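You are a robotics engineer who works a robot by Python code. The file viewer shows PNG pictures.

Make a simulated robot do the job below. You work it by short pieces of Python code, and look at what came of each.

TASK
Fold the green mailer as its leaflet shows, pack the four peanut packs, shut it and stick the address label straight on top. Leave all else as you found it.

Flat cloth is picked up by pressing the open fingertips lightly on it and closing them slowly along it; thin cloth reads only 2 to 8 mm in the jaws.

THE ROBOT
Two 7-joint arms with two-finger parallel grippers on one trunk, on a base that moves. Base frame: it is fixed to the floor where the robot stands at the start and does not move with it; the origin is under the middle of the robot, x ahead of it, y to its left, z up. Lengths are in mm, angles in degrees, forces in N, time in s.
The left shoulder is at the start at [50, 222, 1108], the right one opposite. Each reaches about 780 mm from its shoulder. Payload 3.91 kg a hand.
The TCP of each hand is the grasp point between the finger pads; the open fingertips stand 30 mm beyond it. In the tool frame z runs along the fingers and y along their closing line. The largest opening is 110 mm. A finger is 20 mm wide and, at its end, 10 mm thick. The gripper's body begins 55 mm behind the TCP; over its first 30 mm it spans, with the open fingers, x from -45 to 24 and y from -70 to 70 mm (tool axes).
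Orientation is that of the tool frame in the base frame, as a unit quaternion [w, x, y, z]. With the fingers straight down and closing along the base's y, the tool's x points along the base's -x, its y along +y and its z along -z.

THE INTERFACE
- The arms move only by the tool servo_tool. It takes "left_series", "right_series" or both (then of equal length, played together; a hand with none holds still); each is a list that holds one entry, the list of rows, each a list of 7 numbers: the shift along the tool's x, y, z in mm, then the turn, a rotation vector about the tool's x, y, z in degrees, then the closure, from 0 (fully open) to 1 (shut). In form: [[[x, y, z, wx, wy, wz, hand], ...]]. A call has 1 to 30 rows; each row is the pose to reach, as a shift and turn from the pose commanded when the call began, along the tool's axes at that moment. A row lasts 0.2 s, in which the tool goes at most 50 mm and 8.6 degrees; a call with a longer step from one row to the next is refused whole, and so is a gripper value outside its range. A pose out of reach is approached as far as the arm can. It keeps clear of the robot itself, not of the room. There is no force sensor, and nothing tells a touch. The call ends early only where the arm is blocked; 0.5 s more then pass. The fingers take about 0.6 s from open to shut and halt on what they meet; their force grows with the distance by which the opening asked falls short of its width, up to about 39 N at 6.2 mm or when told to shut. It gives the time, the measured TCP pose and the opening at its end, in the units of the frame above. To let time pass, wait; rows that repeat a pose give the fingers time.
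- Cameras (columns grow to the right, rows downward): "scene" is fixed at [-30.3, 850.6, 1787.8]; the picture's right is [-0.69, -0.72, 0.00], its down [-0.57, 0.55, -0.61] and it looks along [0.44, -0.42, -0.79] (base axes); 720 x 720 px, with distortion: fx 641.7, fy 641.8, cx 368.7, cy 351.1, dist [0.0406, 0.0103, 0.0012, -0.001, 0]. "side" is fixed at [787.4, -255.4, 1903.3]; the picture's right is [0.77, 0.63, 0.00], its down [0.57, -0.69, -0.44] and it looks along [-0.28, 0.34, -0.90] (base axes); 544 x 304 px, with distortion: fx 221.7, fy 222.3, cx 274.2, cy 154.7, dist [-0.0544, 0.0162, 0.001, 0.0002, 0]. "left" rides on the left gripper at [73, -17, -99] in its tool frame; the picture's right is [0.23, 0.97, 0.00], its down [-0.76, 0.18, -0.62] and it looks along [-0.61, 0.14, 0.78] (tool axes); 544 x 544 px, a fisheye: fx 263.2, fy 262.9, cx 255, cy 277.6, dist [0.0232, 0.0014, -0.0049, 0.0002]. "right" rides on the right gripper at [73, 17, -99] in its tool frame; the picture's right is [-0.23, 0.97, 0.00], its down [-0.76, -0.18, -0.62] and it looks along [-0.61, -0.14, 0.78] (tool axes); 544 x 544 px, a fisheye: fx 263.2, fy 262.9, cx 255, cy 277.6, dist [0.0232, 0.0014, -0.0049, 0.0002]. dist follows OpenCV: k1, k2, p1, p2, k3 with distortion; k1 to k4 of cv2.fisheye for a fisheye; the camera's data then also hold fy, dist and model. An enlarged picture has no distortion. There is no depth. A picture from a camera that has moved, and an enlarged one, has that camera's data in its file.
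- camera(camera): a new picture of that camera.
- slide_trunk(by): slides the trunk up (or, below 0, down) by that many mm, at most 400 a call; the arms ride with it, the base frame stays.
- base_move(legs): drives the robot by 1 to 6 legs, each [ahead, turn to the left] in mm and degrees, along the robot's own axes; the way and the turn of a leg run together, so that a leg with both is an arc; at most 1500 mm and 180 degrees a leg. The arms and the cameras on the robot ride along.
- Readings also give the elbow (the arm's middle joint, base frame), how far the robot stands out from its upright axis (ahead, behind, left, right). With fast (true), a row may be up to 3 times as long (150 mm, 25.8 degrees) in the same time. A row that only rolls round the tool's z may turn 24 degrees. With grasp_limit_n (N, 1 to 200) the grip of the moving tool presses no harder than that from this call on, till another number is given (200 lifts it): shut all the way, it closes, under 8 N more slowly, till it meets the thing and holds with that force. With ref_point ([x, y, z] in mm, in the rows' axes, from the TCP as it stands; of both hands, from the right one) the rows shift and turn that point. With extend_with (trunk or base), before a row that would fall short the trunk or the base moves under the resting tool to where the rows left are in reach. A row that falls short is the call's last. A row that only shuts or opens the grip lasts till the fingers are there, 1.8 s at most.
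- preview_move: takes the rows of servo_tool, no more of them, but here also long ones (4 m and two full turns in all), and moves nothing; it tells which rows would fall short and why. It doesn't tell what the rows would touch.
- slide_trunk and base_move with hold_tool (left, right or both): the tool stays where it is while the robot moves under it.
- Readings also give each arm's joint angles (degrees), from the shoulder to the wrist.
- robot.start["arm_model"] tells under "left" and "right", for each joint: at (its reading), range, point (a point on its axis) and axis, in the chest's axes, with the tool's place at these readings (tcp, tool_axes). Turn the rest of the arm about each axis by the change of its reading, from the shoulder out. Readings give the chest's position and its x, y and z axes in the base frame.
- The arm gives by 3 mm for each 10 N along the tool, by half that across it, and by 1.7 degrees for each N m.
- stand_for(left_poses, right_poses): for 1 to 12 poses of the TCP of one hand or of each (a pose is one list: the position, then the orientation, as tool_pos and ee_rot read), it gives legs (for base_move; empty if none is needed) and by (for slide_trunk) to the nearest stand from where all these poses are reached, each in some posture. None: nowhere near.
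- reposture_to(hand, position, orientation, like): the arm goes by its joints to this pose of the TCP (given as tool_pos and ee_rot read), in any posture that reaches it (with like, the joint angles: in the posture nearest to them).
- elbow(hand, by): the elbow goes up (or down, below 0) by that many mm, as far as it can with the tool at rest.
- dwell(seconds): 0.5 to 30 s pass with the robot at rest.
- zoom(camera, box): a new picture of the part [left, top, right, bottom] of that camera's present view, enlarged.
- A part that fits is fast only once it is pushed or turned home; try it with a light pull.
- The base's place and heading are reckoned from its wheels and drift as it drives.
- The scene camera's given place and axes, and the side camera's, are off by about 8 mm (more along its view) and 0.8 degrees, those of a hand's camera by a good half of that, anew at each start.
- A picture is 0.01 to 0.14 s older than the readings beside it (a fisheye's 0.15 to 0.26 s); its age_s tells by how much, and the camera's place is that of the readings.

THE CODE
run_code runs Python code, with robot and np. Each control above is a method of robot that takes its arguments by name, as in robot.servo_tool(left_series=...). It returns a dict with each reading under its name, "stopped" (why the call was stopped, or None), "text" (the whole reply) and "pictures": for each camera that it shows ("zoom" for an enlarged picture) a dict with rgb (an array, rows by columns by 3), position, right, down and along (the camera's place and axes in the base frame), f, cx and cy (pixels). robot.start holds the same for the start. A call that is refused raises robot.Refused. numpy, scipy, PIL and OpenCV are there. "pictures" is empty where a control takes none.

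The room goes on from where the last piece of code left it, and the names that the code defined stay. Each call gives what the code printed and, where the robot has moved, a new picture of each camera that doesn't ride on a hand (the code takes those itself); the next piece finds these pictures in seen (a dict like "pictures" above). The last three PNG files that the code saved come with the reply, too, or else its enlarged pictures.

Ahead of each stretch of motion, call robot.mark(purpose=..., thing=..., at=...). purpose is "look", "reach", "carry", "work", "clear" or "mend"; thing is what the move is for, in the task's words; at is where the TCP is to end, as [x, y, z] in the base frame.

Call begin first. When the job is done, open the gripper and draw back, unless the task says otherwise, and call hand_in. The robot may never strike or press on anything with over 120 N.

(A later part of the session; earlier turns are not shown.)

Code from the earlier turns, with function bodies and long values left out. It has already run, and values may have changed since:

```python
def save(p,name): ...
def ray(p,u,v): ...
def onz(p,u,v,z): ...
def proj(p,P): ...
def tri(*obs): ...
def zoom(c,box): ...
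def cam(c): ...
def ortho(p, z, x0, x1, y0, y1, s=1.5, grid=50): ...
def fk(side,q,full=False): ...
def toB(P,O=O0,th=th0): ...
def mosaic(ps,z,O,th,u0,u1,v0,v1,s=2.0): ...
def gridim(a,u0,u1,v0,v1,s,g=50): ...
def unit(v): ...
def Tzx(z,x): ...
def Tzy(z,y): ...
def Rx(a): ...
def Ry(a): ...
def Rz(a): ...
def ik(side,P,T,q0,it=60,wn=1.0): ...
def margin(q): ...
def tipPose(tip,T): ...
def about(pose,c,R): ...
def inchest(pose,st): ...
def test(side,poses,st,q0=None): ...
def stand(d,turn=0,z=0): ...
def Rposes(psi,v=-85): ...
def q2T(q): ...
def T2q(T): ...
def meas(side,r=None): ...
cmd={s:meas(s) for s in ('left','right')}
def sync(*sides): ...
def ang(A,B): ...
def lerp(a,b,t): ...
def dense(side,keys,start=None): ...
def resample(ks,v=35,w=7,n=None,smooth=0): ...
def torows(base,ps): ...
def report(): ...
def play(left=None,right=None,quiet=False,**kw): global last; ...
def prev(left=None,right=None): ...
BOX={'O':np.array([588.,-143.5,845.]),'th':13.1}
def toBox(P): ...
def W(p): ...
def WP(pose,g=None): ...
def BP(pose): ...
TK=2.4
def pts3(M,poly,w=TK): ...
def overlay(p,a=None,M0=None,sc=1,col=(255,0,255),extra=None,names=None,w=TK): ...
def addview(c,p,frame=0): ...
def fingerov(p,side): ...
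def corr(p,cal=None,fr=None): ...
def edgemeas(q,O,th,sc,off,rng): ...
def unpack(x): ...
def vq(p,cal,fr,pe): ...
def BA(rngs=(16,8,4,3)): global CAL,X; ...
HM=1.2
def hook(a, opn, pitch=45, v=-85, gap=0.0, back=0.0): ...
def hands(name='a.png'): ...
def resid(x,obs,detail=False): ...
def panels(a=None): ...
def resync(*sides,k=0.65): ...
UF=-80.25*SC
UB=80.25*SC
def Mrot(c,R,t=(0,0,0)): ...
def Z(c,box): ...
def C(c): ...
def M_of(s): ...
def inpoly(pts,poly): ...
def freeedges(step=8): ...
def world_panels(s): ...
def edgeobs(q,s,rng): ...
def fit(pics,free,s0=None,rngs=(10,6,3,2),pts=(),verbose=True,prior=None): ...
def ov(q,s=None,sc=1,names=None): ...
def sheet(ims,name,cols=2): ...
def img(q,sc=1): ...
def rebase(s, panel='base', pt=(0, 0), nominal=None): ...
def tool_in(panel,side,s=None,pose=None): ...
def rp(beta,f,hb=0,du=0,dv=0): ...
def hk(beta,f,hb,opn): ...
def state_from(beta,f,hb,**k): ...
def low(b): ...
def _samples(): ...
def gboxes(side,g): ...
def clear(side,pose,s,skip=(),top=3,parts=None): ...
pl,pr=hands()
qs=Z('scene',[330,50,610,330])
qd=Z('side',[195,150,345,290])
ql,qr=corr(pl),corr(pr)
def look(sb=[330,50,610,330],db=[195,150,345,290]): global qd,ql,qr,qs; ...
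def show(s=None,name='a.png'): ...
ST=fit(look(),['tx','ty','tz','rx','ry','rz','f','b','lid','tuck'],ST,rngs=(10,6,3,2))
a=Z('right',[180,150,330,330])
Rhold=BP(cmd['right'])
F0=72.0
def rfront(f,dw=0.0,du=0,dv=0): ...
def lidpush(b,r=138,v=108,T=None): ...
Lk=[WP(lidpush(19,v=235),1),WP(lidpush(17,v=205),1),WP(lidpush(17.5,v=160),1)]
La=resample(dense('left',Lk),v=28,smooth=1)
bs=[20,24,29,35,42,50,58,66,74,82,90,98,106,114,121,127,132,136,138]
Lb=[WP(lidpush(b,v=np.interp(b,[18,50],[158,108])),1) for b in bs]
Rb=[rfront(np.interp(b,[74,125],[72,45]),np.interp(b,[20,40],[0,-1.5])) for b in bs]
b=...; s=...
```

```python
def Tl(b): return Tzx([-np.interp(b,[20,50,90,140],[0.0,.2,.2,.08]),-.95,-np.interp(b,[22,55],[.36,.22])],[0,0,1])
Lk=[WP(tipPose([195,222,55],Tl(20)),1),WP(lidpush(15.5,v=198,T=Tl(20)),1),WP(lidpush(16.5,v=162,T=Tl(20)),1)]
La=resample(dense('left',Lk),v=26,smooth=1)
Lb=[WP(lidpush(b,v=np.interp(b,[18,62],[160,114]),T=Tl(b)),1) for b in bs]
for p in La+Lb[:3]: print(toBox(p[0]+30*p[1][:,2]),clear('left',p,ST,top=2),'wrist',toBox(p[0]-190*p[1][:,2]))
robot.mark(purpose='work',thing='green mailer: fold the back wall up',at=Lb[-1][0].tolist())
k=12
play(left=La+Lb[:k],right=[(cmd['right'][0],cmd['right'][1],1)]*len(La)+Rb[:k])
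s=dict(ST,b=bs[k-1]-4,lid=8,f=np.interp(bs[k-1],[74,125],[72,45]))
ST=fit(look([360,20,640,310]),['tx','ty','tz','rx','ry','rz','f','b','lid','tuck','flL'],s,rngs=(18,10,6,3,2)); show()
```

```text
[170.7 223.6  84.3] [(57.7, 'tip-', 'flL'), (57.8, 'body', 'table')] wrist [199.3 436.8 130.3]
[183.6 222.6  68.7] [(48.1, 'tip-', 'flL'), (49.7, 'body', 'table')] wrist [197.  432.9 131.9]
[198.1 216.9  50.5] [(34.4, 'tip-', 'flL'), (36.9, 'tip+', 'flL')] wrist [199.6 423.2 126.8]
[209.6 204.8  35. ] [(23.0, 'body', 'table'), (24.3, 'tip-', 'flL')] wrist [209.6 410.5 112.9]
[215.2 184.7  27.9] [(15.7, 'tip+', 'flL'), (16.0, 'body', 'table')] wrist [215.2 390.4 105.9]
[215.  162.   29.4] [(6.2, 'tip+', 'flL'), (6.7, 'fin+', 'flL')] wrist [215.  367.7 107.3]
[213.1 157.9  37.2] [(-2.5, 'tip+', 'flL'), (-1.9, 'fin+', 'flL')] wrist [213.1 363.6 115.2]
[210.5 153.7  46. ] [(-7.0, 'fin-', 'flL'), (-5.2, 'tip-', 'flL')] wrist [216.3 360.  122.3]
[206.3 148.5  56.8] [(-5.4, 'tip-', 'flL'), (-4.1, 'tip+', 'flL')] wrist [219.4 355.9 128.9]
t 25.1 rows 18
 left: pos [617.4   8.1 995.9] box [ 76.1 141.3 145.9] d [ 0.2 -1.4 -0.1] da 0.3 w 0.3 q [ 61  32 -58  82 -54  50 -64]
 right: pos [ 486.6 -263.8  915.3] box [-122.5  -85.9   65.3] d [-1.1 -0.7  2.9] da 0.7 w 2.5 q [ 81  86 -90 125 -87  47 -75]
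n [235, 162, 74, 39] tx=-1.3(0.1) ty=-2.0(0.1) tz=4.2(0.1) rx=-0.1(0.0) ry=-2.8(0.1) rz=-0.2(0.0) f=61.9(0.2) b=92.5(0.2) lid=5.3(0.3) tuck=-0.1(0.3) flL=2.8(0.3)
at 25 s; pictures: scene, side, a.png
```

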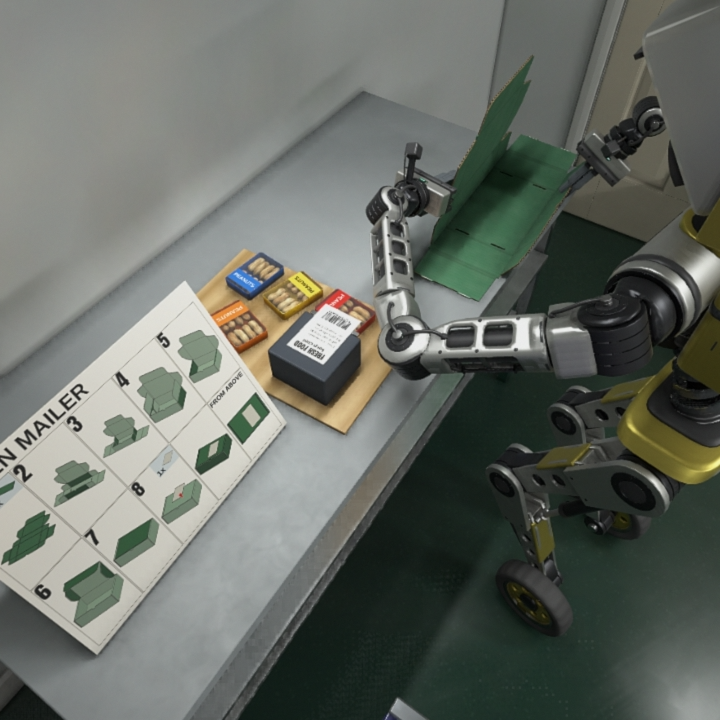

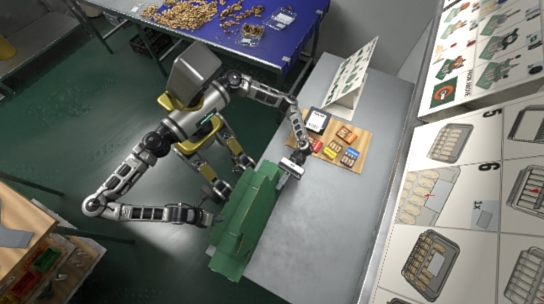

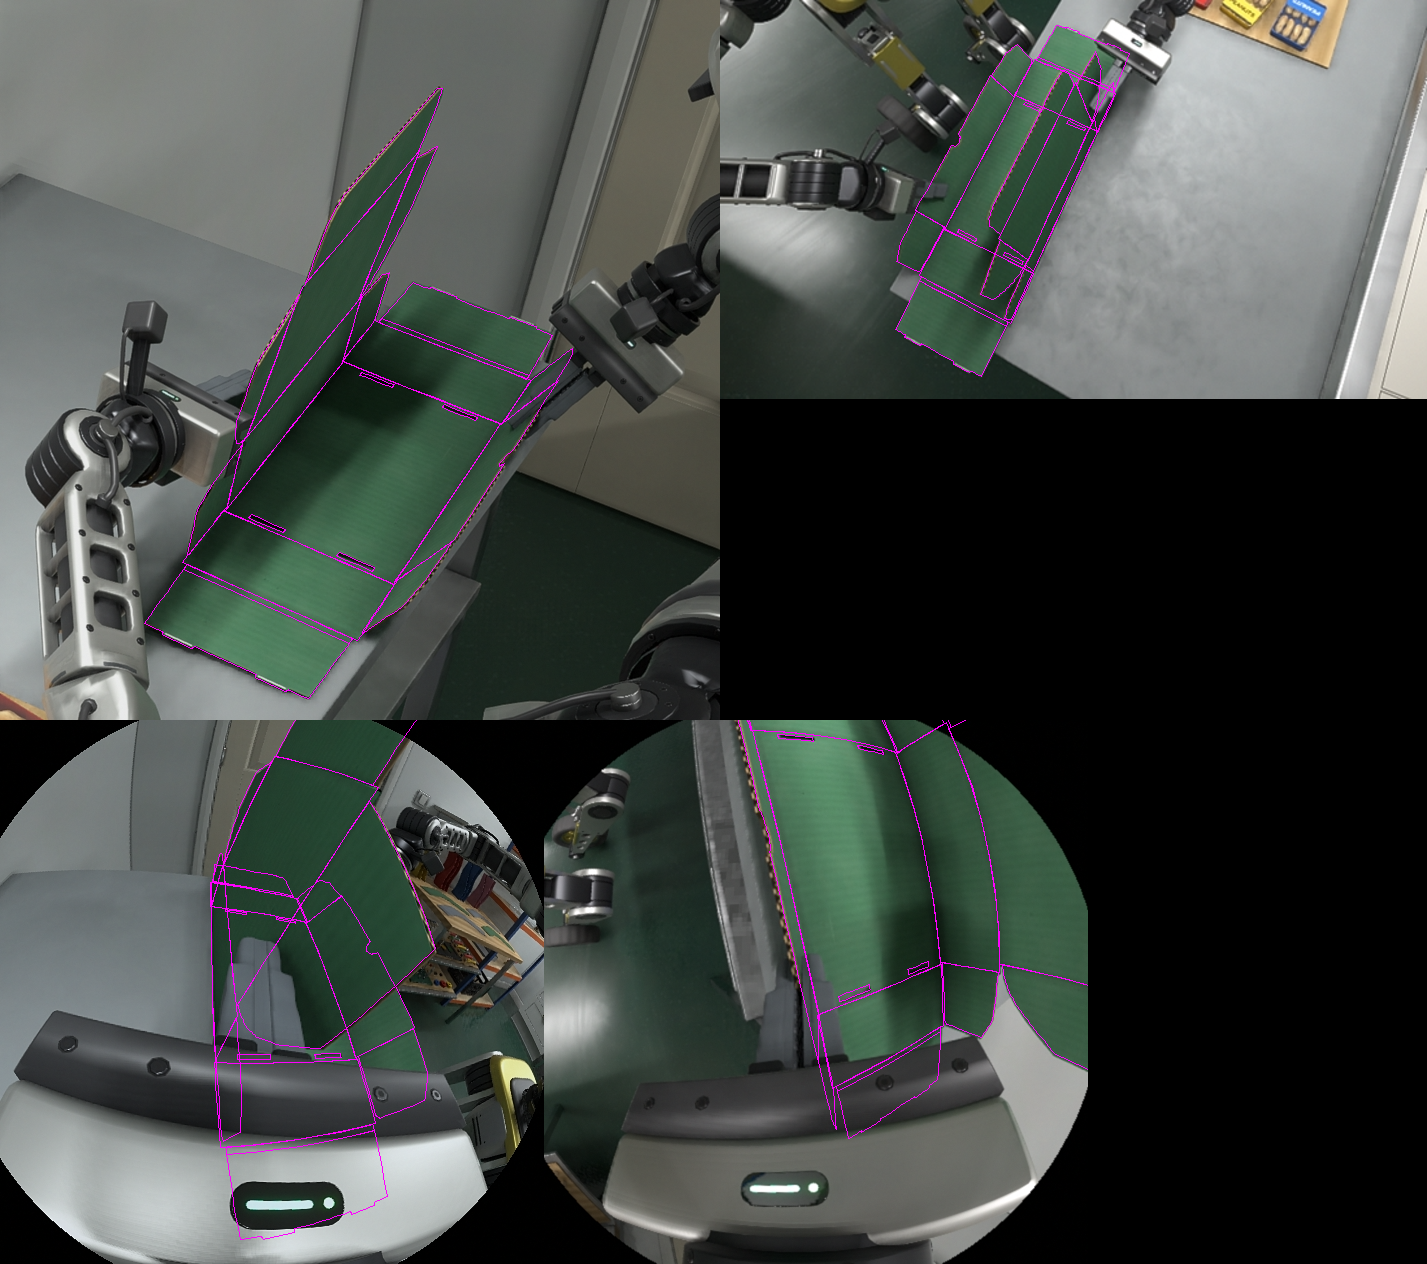

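```python
def lp2(b): return WP(lidpush(b,r=np.interp(b,[98,120],[138,132]),v=114,T=Tl(b)),1)
bs2=[106,114,121,127,132,135,137]
play(left=[lp2(b) for b in bs2],right=[rfront(np.interp(b,[74,125],[72,45]),-1.0) for b in bs2])
s=dict(ST,b=134,lid=5,f=45,ry=0,tz=0)
ST=fit(look([380,40,660,320]),['tx','ty','tz','rx','ry','rz','f','b','lid','tuck','flL'],s,rngs=(18,10,6,3,2)); show()
last=robot.dwell(seconds=2)
```

```text
t 26.8 rows 7
 left: pos [538.8 -12.1 957.5] box [ -5.  142.8 107.5] d [ 0.2 -0.3 -0.3] da 0.2 w 0.3 q [ 56  41 -68 106 -65  28 -52]
 right: pos [ 471.6 -266.4  903.1] box [-137.6  -84.4   53.1] d [-2.1  0.8  2.5] da 1.0 w 2.5 q [ 75  95 -95 131 -95  25 -81]
n [162, 151, 113, 27] tx=-0.9(0.1) ty=-0.3(0.1) tz=4.2(0.2) rx=0.0(0.0) ry=-2.6(0.1) rz=0.1(0.0) f=46.7(0.3) b=133.3(0.2) lid=6.6(0.3) tuck=-1.0(0.4) flL=2.1(0.4)
at 29 s; pictures: scene, side, a.png
```

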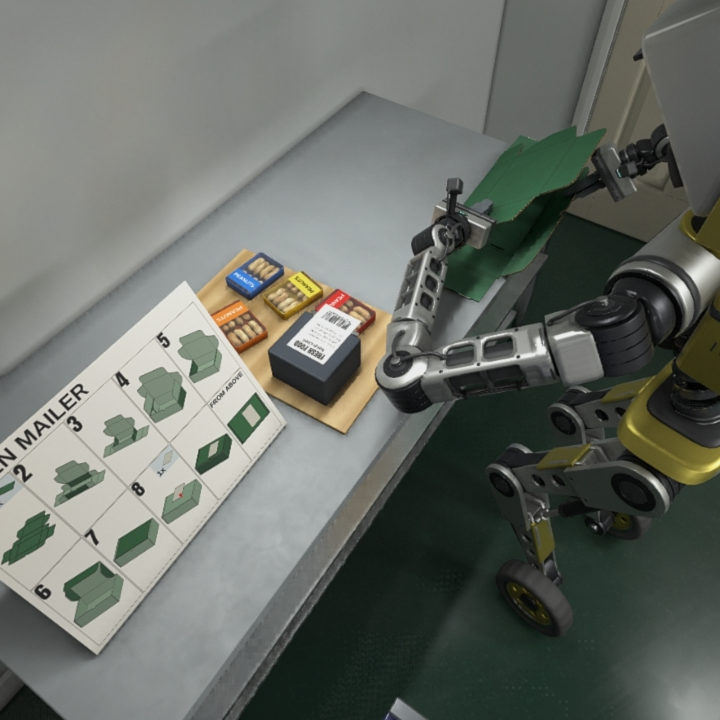

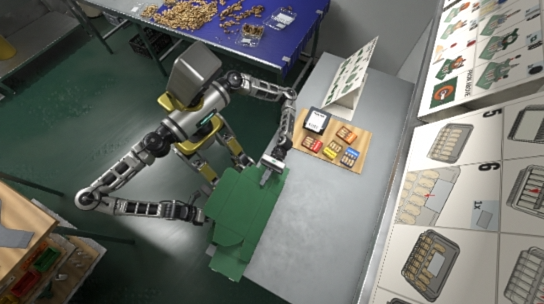

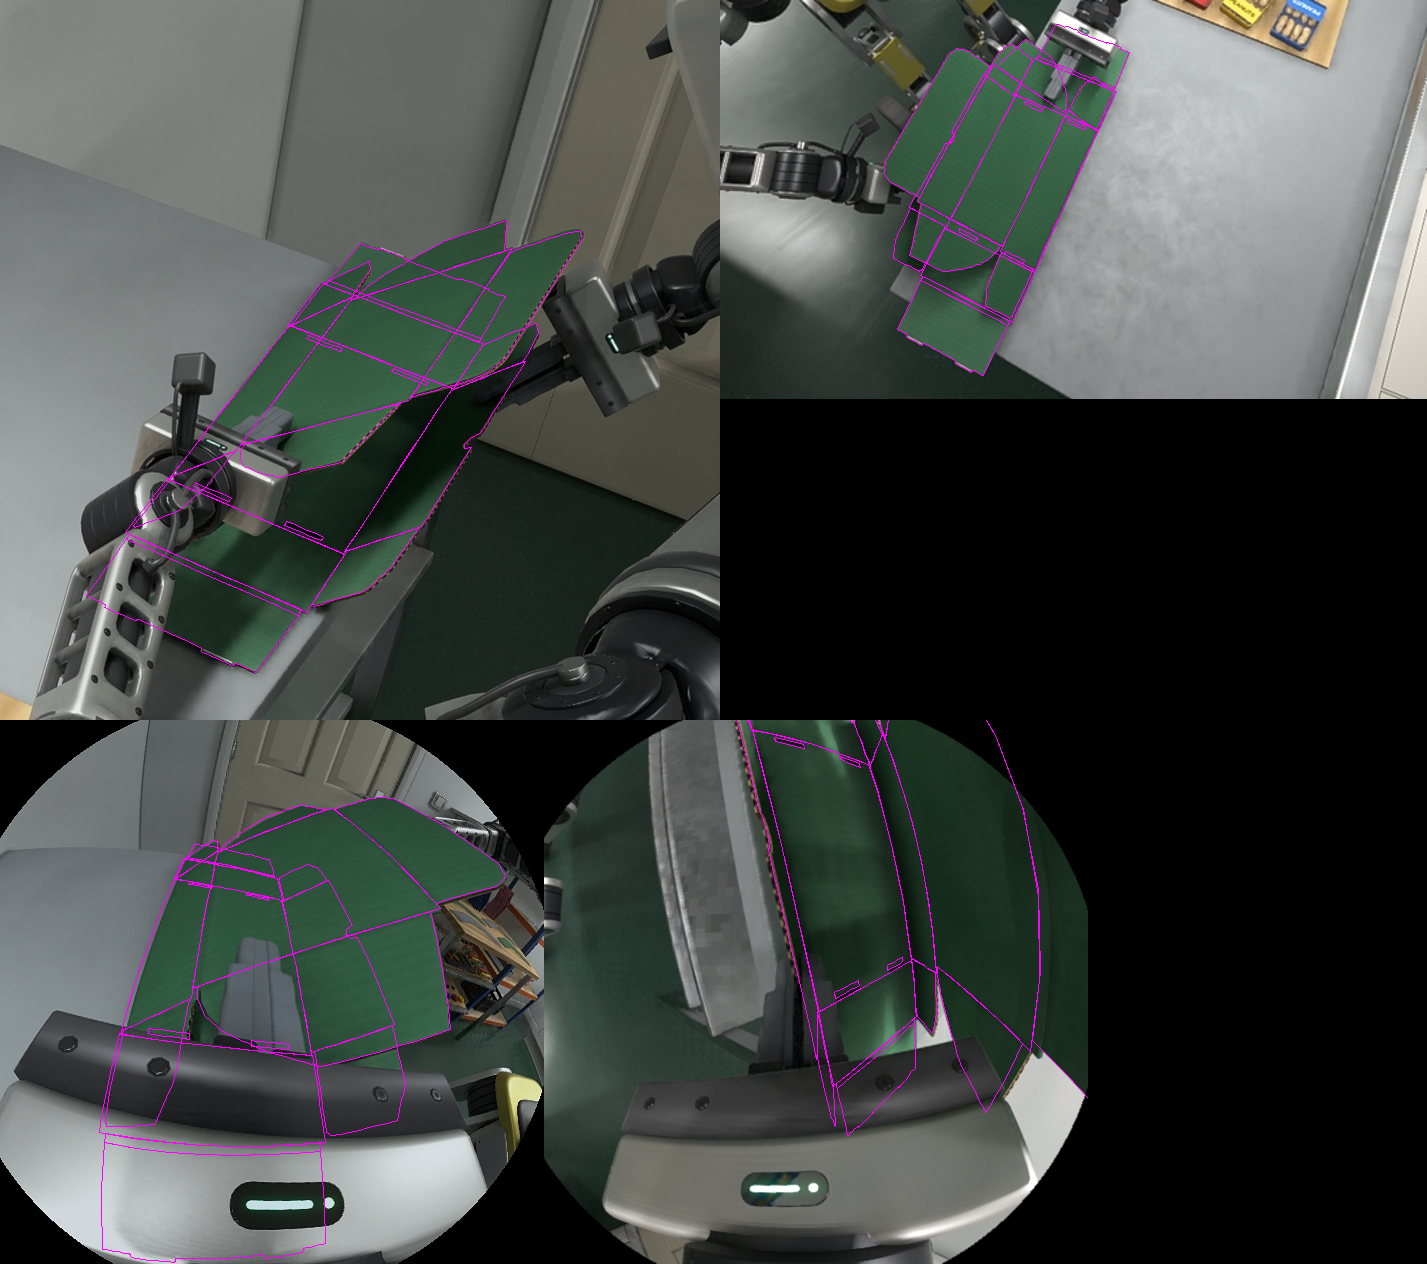

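```python
bs3=[132,124,116,108,100,93,87,82]
robot.mark(purpose='work',thing='green mailer: let the back wall settle',at=lp2(82)[0].tolist())
play(left=[lp2(b) for b in bs3])
s=dict(ST,b=83,lid=1,f=45,ry=0,tz=0,flL=0)
ST=fit(look([360,20,640,310]),['tx','ty','tz','rx','ry','rz','f','b','lid','tuck','flL'],s,rngs=(22,12,6,3,2)); show()
print(clear('left',(*meas('left'),1),ST))
```

```text
t 30.8 rows 8
 left: pos [655.3  21.5 993.1] box [116.2 144.1 143.1] d [0.5 1.5 0.1] da 0.4 w 0.3 q [ 64  26 -57  67 -50  59 -71]
 right: pos [ 473.2 -266.4  902.3] box [-136.1  -84.8   52.3] d [-0.5  0.3  1.7] da 1.0 w 2.5 q [ 75  95 -95 132 -96  25 -80]
n [256, 157, 56, 77] tx=-0.2(0.1) ty=-0.0(0.1) tz=0.5(0.1) rx=-0.0(0.0) ry=-0.1(0.1) rz=-0.0(0.0) f=43.8(0.2) b=80.3(0.2) lid=1.7(0.3) tuck=-0.1(0.4) flL=1.5(0.3)
[(-3.1, 'fin+', 'flL'), (-1.8, 'tip+', 'flL'), (1.1, 'tip+', 'lid')]
at 31 s; pictures: scene, side, a.png
```

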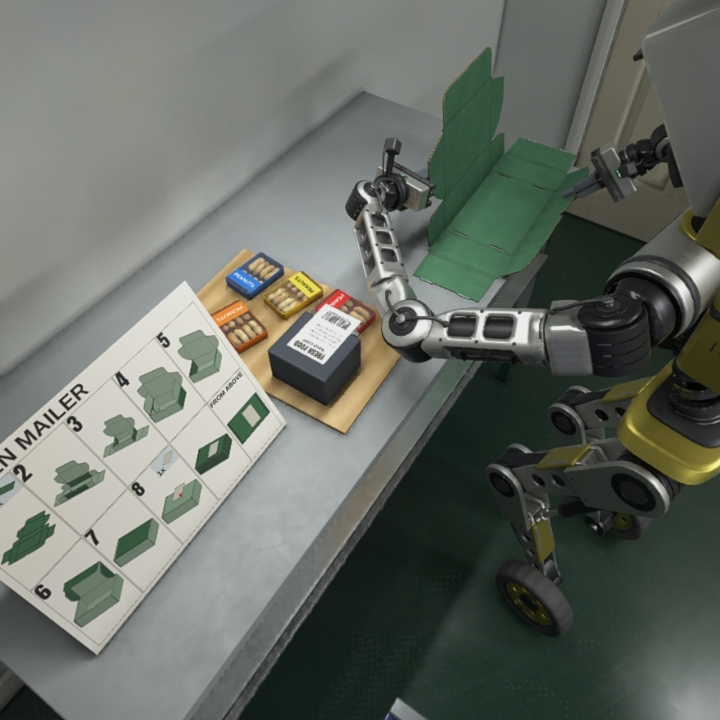

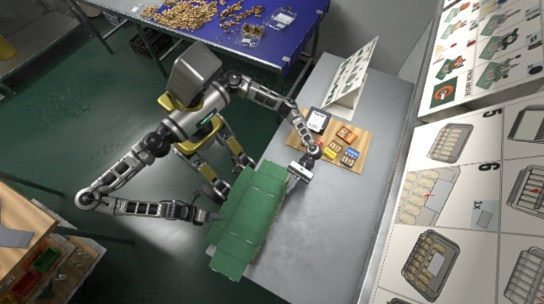

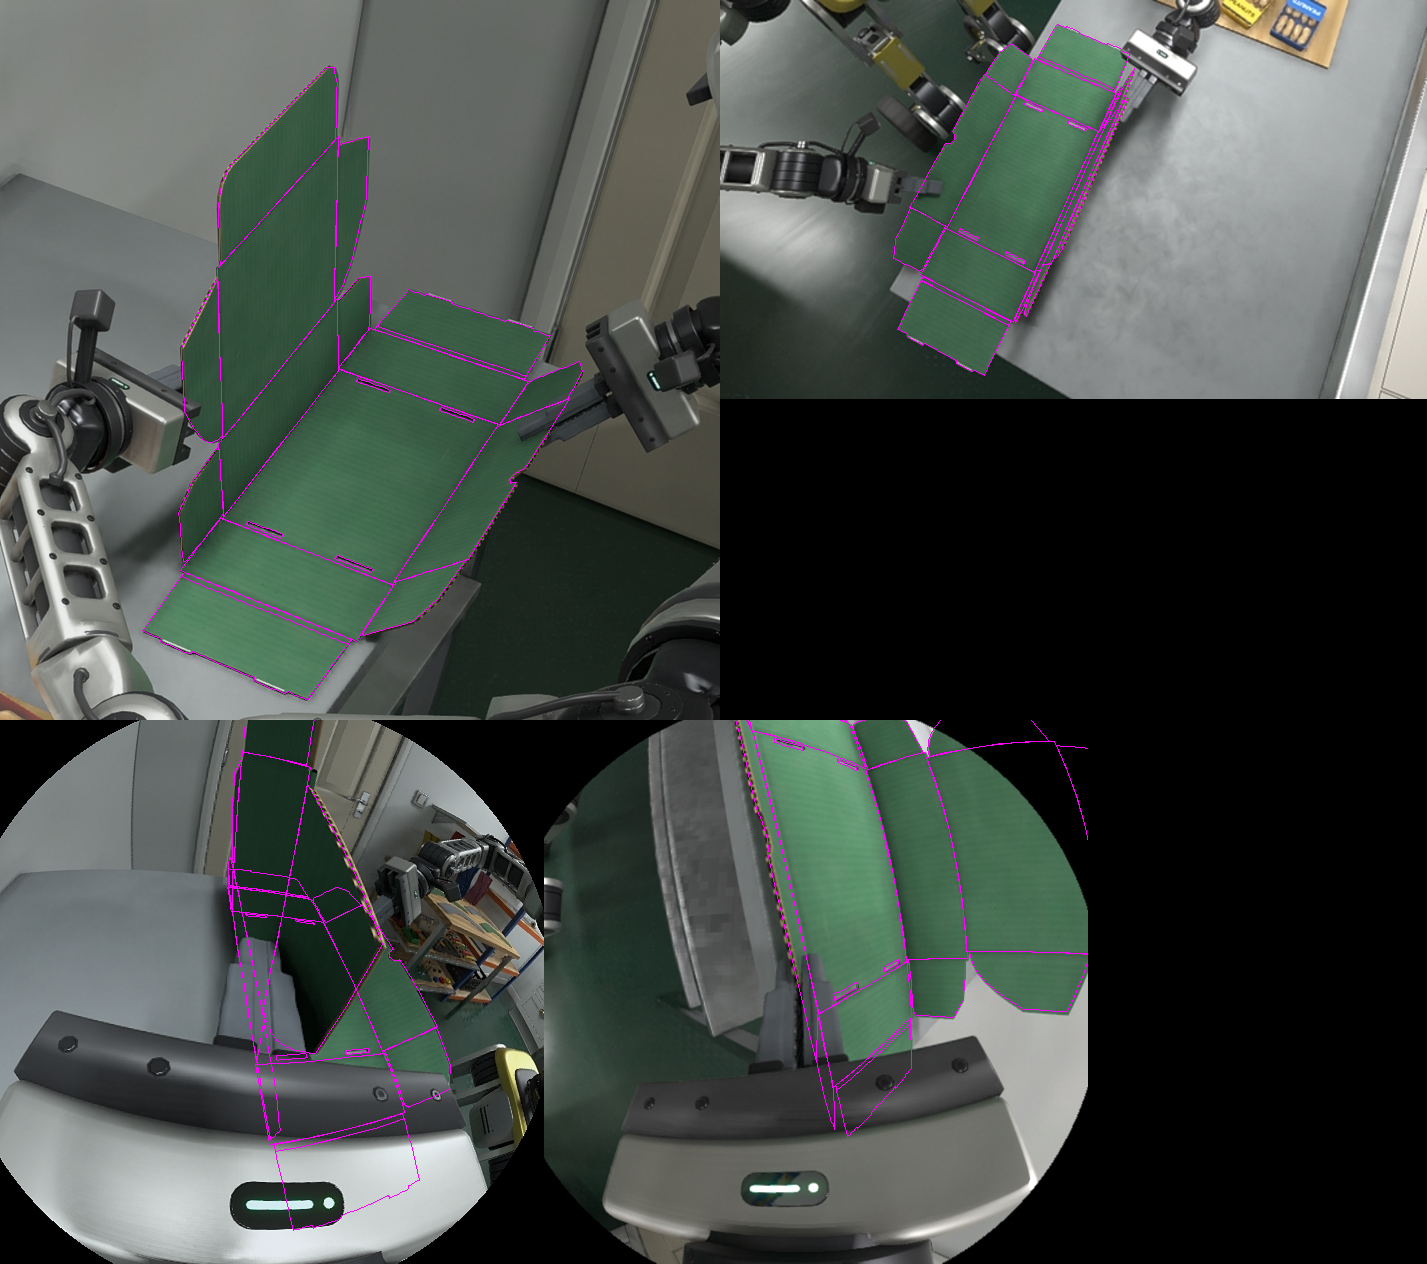

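```python
robot.mark(purpose='work',thing='green mailer: let the back wall settle',at=lp2(56)[0].tolist())
play(left=[lp2(b) for b in (76,69,62,58,56)])
s=dict(ST,b=59,lid=0,f=44,ry=0,tz=0,flL=0)
ST=fit(look([330,20,620,310]),['tx','ty','tz','rx','ry','rz','f','b','lid','tuck','flL'],s,rngs=(22,12,6,3,2)); show()
print(clear('left',(*meas('left'),1),ST))
```

```text
t 32.2 rows 5
 left: pos [711.2  35.7 965.7] box [173.9 142.9 115.7] d [-0.   0.3  1.1] da 0.1 w 0.3 q [ 70  14 -55  36 -49  72 -86]
 right: pos [ 473.2 -266.3  902.3] box [-136.1  -84.7   52.3] d [-0.5  0.4  1.7] da 1.0 w 2.5 q [ 75  95 -95 132 -96  25 -80]
n [231, 248, 83, 86] tx=-0.4(0.1) ty=0.1(0.1) tz=0.6(0.1) rx=-0.1(0.0) ry=-0.2(0.1) rz=-0.0(0.0) f=44.1(0.2) b=62.1(0.2) lid=0.4(0.3) tuck=0.1(0.4) flL=1.3(0.3)
[(10.7, 'blk+', 'flL'), (11.6, 'fin+', 'flL'), (14.6, 'tip+', 'flL')]
at 32 s; pictures: scene, side, a.png
```

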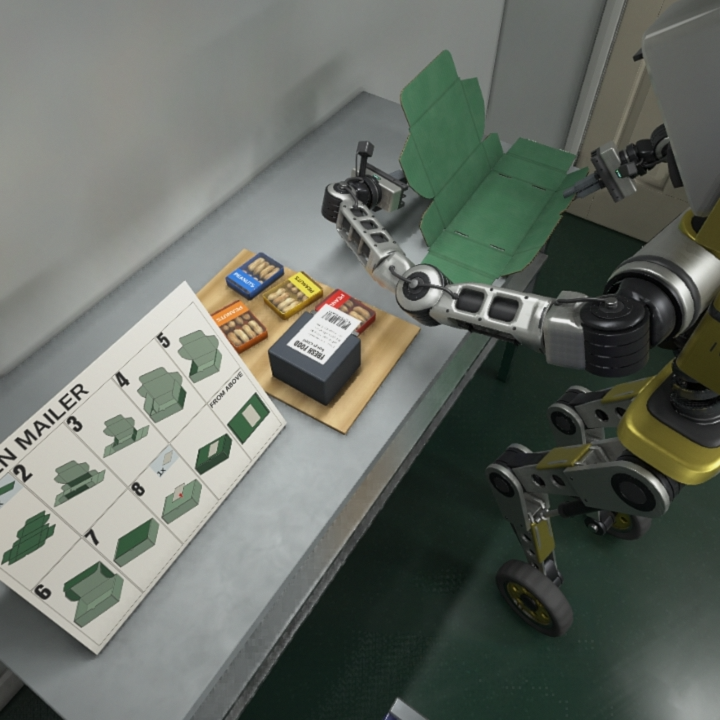

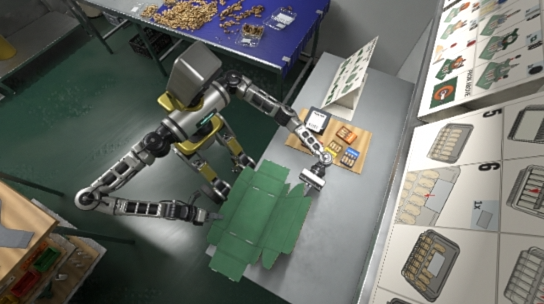

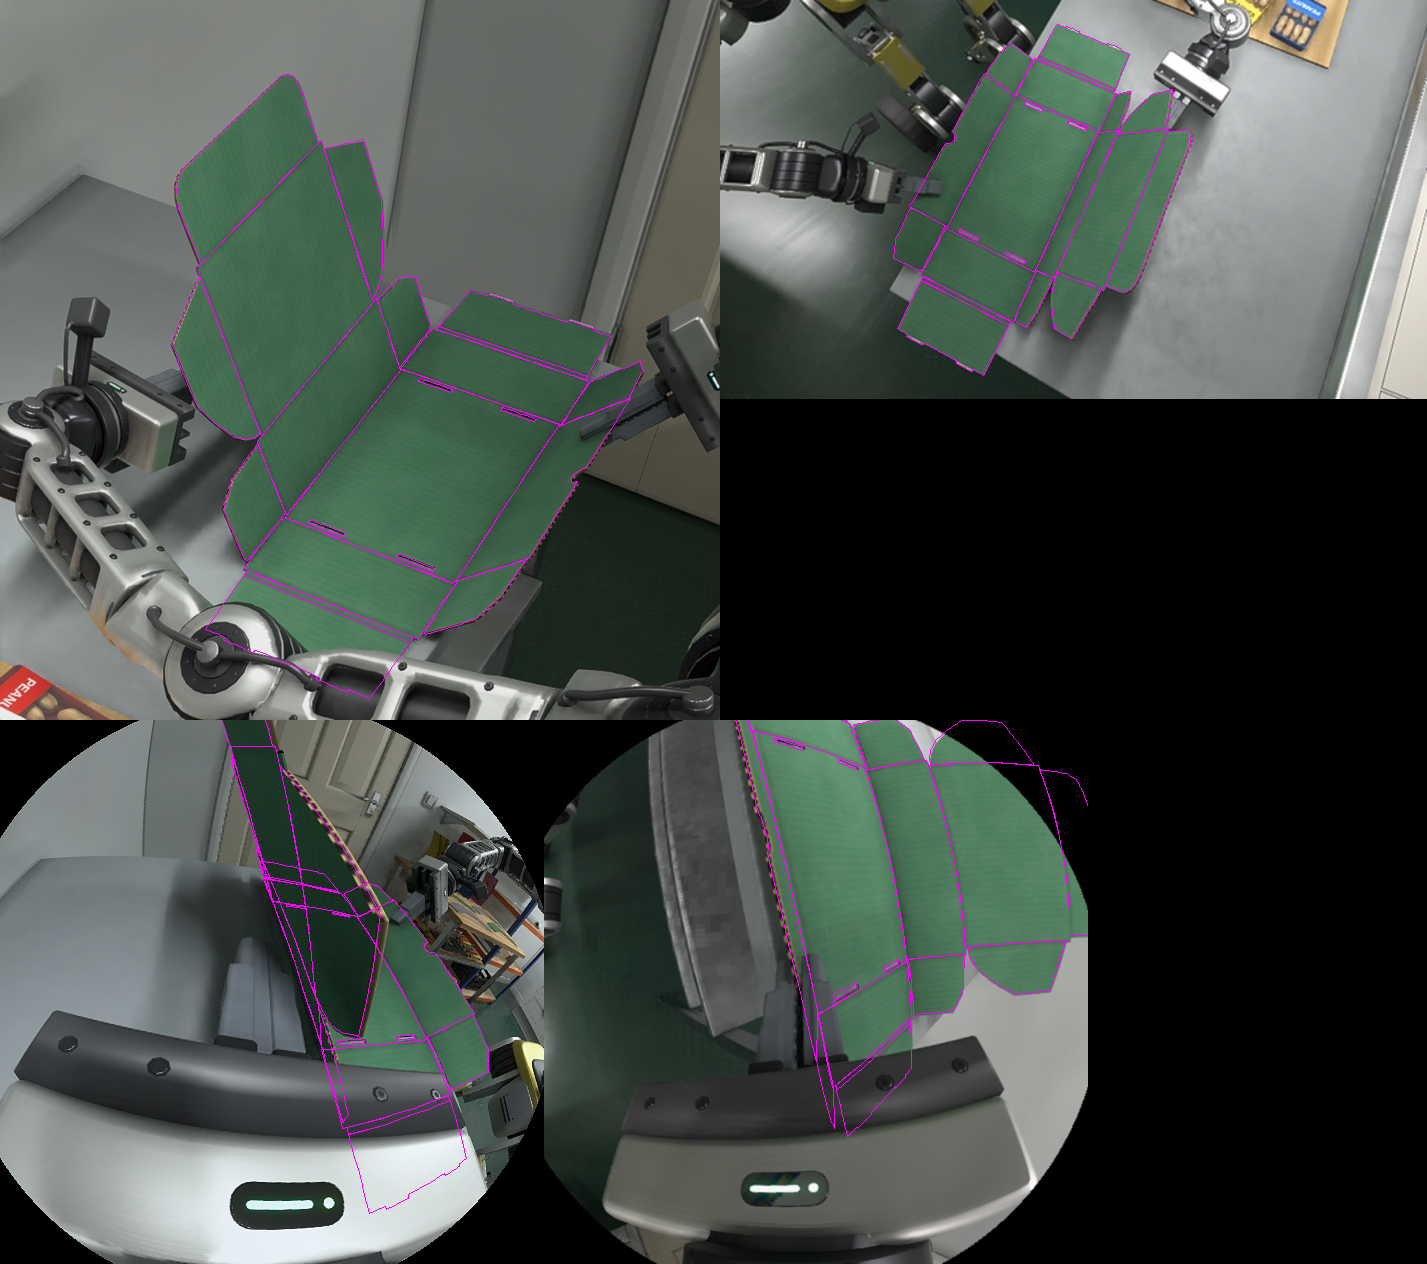

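```python
resync('left')
def rbase(beta,pitch,dw=0.0):
    p=about(about(Rhold,[UF,0,HM],Ry(pitch-beta-F0)),[UB,0,HM],Ry(beta)); return WP((p[0]+[0,0,dw],p[1]),1)
def sched(b):
    beta=np.interp(b,[88,150],[0,27]); r=np.interp(b,[75,135],[134,97])
    T=Tzx([-np.interp(b,[50,90,140],[.2,.2,.1]),-np.interp(b,[100,160],[.95,.76]),-np.interp(b,[100,160],[.22,.64])],[0,0,1])
    L=about(lidpush(b,r=r,v=np.interp(b,[110,160],[114,100]),T=T),[UB,0,HM],Ry(beta))
    return WP(L,1),rbase(beta,45,-0.5),beta
bs=[62,70,79,88,97,106,115,124,132,140,147,153,158]
for b in bs+[163,167]:
    L,R_,beta=sched(b); s=state_from(beta,45-beta,0,b=b-1,lid=3,flL=1)
    print(b,clear('left',L,s,skip=('lid',),top=3),clear('right',R_,s,skip=('front','feR'),top=2))
r=prev(left=[sched(b)[0] for b in bs+[163,167]],right=[sched(b)[1] for b in bs+[163,167]])
```

```text
62 [(-2.6, 'fin+', 'flL'), (-0.3, 'tip+', 'flL'), (3.5, 'blk+', 'flL')] [(21.6, 'tip-', 'table'), (28.7, 'tip+', 'table')]
70 [(-1.5, 'fin+', 'flL'), (0.3, 'tip+', 'flL'), (4.2, 'blk+', 'flL')] [(21.6, 'tip-', 'table'), (28.7, 'tip+', 'table')]
79 [(-1.6, 'fin+', 'flL'), (0.2, 'tip+', 'flL'), (4.8, 'blk+', 'flL')] [(21.6, 'tip-', 'table'), (28.7, 'tip+', 'table')]
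88 [(-1.4, 'fin+', 'flL'), (-0.1, 'tip+', 'flL'), (6.0, 'blk+', 'flL')] [(21.6, 'tip-', 'table'), (28.7, 'tip+', 'table')]
97 [(-1.7, 'fin+', 'flL'), (-0.7, 'tip+', 'flL'), (8.3, 'tip-', 'flL')] [(32.5, 'tip-', 'table'), (39.5, 'tip+', 'table')]
106 [(-1.1, 'fin+', 'flL'), (-0.4, 'tip+', 'flL'), (7.9, 'tip-', 'flL')] [(42.2, 'tip+', 'base'), (42.4, 'tip-', 'base')]
115 [(-0.9, 'tip+', 'flL'), (0.8, 'fin+', 'flL'), (7.3, 'tip-', 'flL')] [(42.2, 'tip+', 'base'), (42.4, 'tip-', 'base')]
124 [(-1.0, 'tip+', 'flL'), (1.4, 'fin+', 'flL'), (6.3, 'tip-', 'flL')] [(42.2, 'tip+', 'base'), (42.4, 'tip-', 'base')]
132 [(-0.6, 'tip+', 'flL'), (3.5, 'fin+', 'flL'), (5.2, 'tip-', 'flL')] [(42.2, 'tip+', 'base'), (42.4, 'tip-', 'base')]
140 [(-1.1, 'tip+', 'flL'), (4.5, 'tip-', 'flL'), (5.4, 'fin+', 'flL')] [(42.2, 'tip+', 'base'), (42.4, 'tip-', 'base')]
147 [(-0.5, 'tip+', 'flL'), (4.4, 'tip-', 'flL'), (7.1, 'fin+', 'flL')] [(42.2, 'tip+', 'base'), (42.4, 'tip-', 'base')]
153 [(0.4, 'tip+', 'flL'), (4.5, 'tip-', 'flL'), (8.9, 'fin+', 'flL')] [(23.9, 'body', 'tuck'), (42.2, 'tip+', 'base')]
158 [(1.3, 'tip+', 'flL'), (4.7, 'tip-', 'flL'), (9.5, 'tip-', 'back')] [(-0.2, 'body', 'tuck'), (36.9, 'cam', 'tuck')]
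163 [(1.7, 'tip+', 'flL'), (4.4, 'tip-', 'flL'), (9.0, 'tip-', 'back')] [(-13.2, 'body', 'tuck'), (19.4, 'blk+', 'tuck')]
167 [(1.6, 'tip+', 'flL'), (3.9, 'tip-', 'flL'), (8.8, 'tip-', 'back')] [(-11.9, 'body', 'tuck'), (-0.2, 'blk+', 'tuck')]
15 rows: every row is in reach
at 32 s; pictures: scene, side
```

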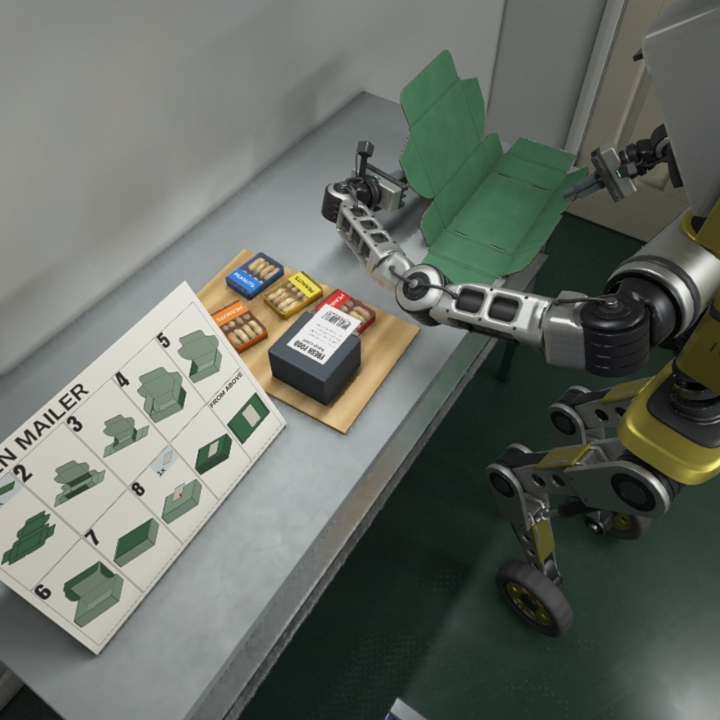

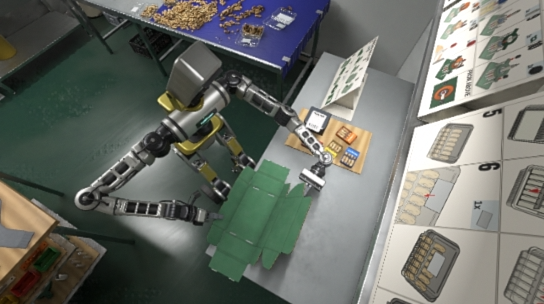

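```python
bsA=[62,70,79,88,97,106,115,124,132,138,143,147]
robot.mark(purpose='work',thing='green mailer: crease the back wall well over',at=sched(163)[0][0].tolist())
play(left=[sched(b)[0] for b in bsA],right=[sched(b)[1] for b in bsA])
be=sched(147)[2]; s=state_from(be,45-be,0,b=146,lid=3,flL=1)
ST=fit(look([380,30,660,320]),['tx','ty','tz','rx','ry','rz','f','b','lid','tuck','flL'],s,rngs=(22,12,6,3,2)); show()
```

```text
t 35.2 rows 12
 left: pos [597.   -6.9 953.1] box [ 52.4 132.3 103.1] d [ 3.4  4.  -0.9] da 0.2 w 0.3 q [ 71  28 -72  77 -54  60 -36]
 right: pos [ 488.7 -264.5  969. ] box [-120.6  -87.1  119. ] d [-0.8 -2.  -0.9] da 1.3 w 2.5 q [ 82  93 -84 131 -86  41 -79]
n [176, 159, 93, 35] tx=5.1(0.1) ty=-2.3(0.1) tz=32.8(0.1) rx=-0.9(0.0) ry=20.9(0.1) rz=0.2(0.0) f=26.7(0.3) b=135.7(0.3) lid=9.4(0.4) tuck=-2.3(0.4) flL=2.7(0.4)
at 36 s; pictures: scene, side, a.png
```

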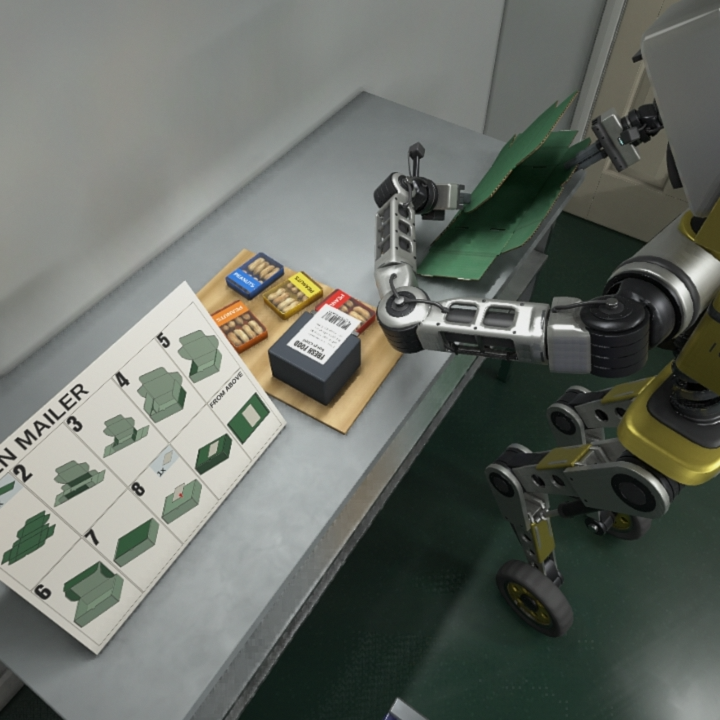

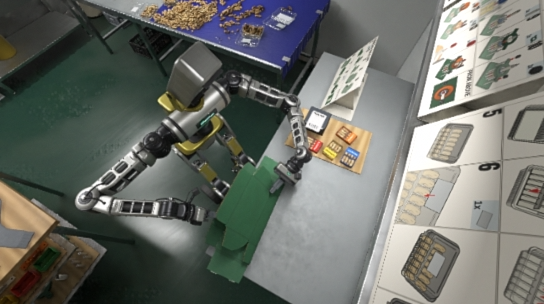

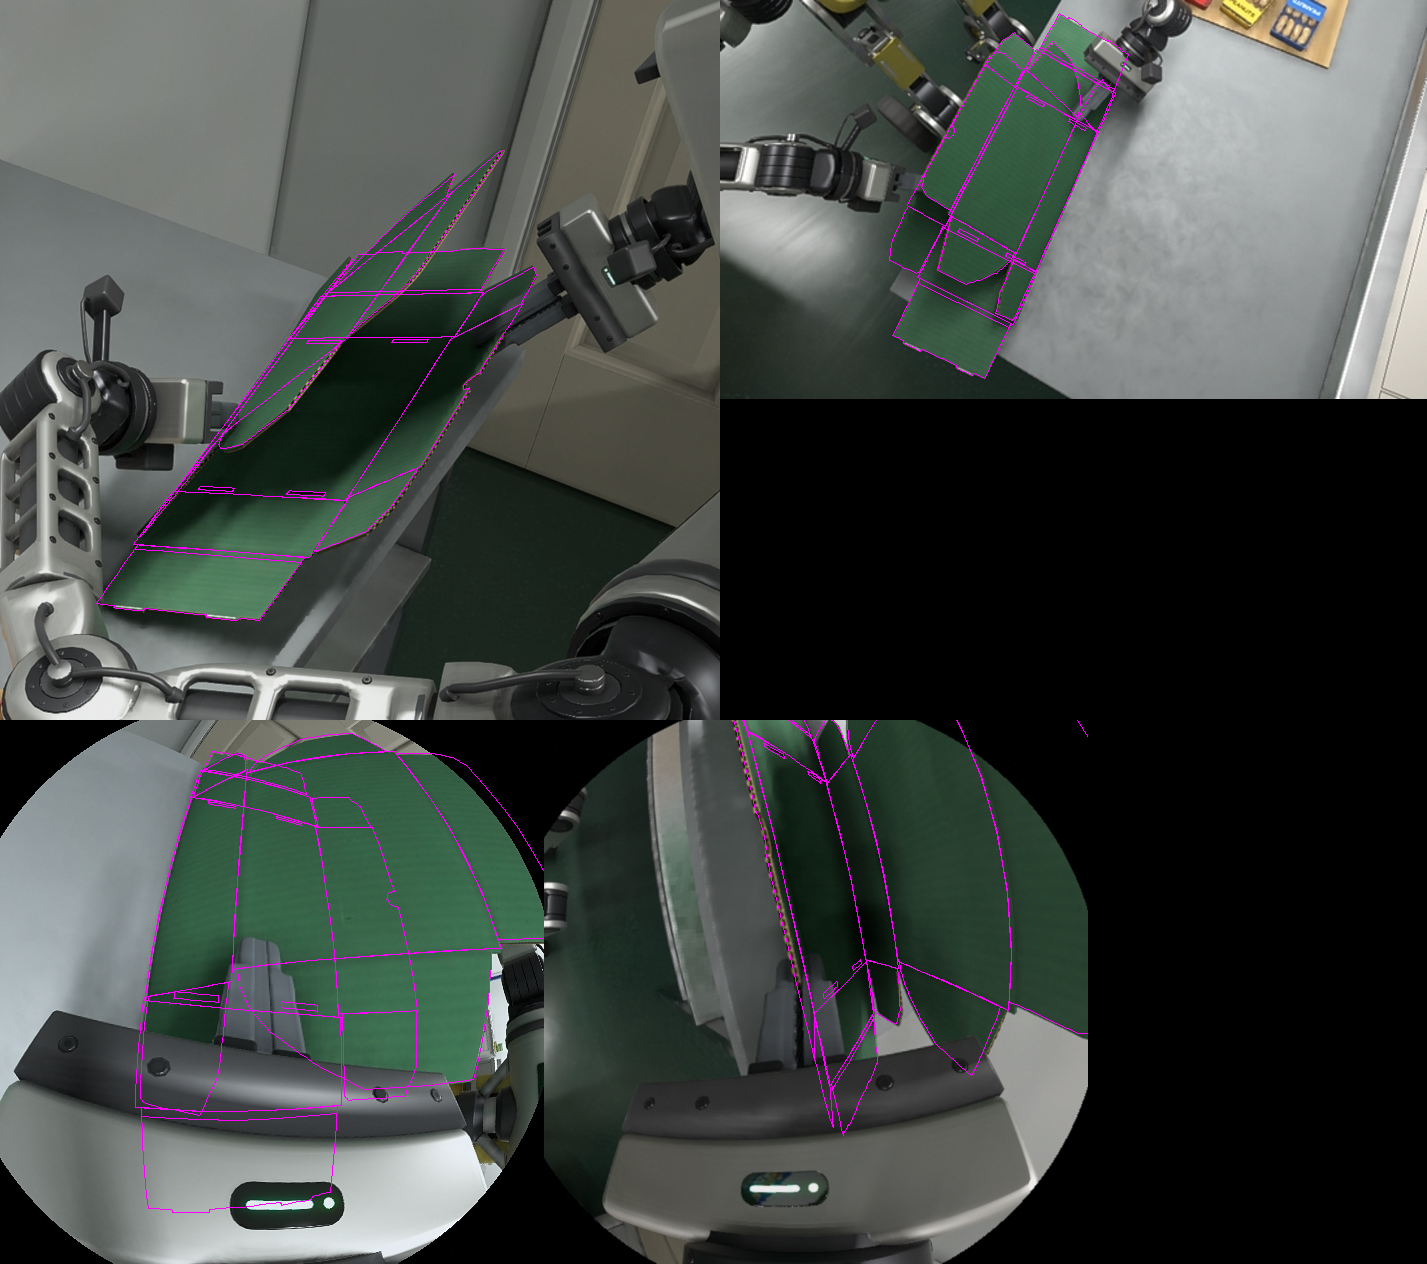

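```python
def sched2(b,beta):
    L,_,b0=sched(b); L=about(BP(L),[UB,0,HM],Ry(beta-b0)); return WP(L,1),rbase(beta,45,-0.5)
x=sched2(141,22.5); play(left=[x[0]],right=[x[1]])
ST=fit(look([380,30,660,320]),['tx','ty','tz','rx','ry','rz','f','b','lid','tuck','flL'],dict(ST,lid=5),rngs=(12,6,3,2))
last=robot.dwell(seconds=20); report()
ST=fit(look([380,30,660,320]),['tx','ty','tz','rx','ry','rz','f','b','lid','tuck','flL'],ST,rngs=(6,3,2)); show()
```

```text
t 36.2 rows 1
 left: pos [597.7  -7.4 955. ] box [ 53.  131.6 105. ] d [ 0.3  0.9 -0.6] da 0.6 w 0.3 q [ 70  30 -71  79 -55  57 -38]
 right: pos [ 485.9 -263.   961.4] box [-122.9  -84.9  111.4] d [ 0.5  0.2 -0.4] da 0.4 w 2.6 q [ 81  94 -85 132 -87  38 -79]
n [143, 154, 87, 39] tx=5.1(0.1) ty=0.3(0.1) tz=28.7(0.1) rx=-0.0(0.0) ry=19.9(0.1) rz=0.3(0.0) f=26.4(0.2) b=134.6(0.3) lid=8.1(0.4) tuck=-1.3(0.5) flL=1.9(0.4)
 left: pos [598.   -7.  955.1] box [ 53.4 131.9 105.1] d [ 0.7  1.2 -0.5] da 0.5 w 0.3 q [ 70  30 -71  79 -55  57 -38]
 right: pos [ 485.6 -261.8  962. ] box [-122.9  -83.7  112. ] d [0.6 1.5 0.2] da 0.6 w 2.6 q [ 81  94 -85 132 -87  38 -79]
n [145, 141, 104, 37] tx=4.5(0.1) ty=0.3(0.1) tz=28.9(0.1) rx=-0.1(0.0) ry=19.8(0.1) rz=0.2(0.0) f=26.7(0.2) b=134.1(0.3) lid=7.4(0.4) tuck=10.2(0.7) flL=2.0(0.4)
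at 56 s; pictures: scene, side, a.png
```

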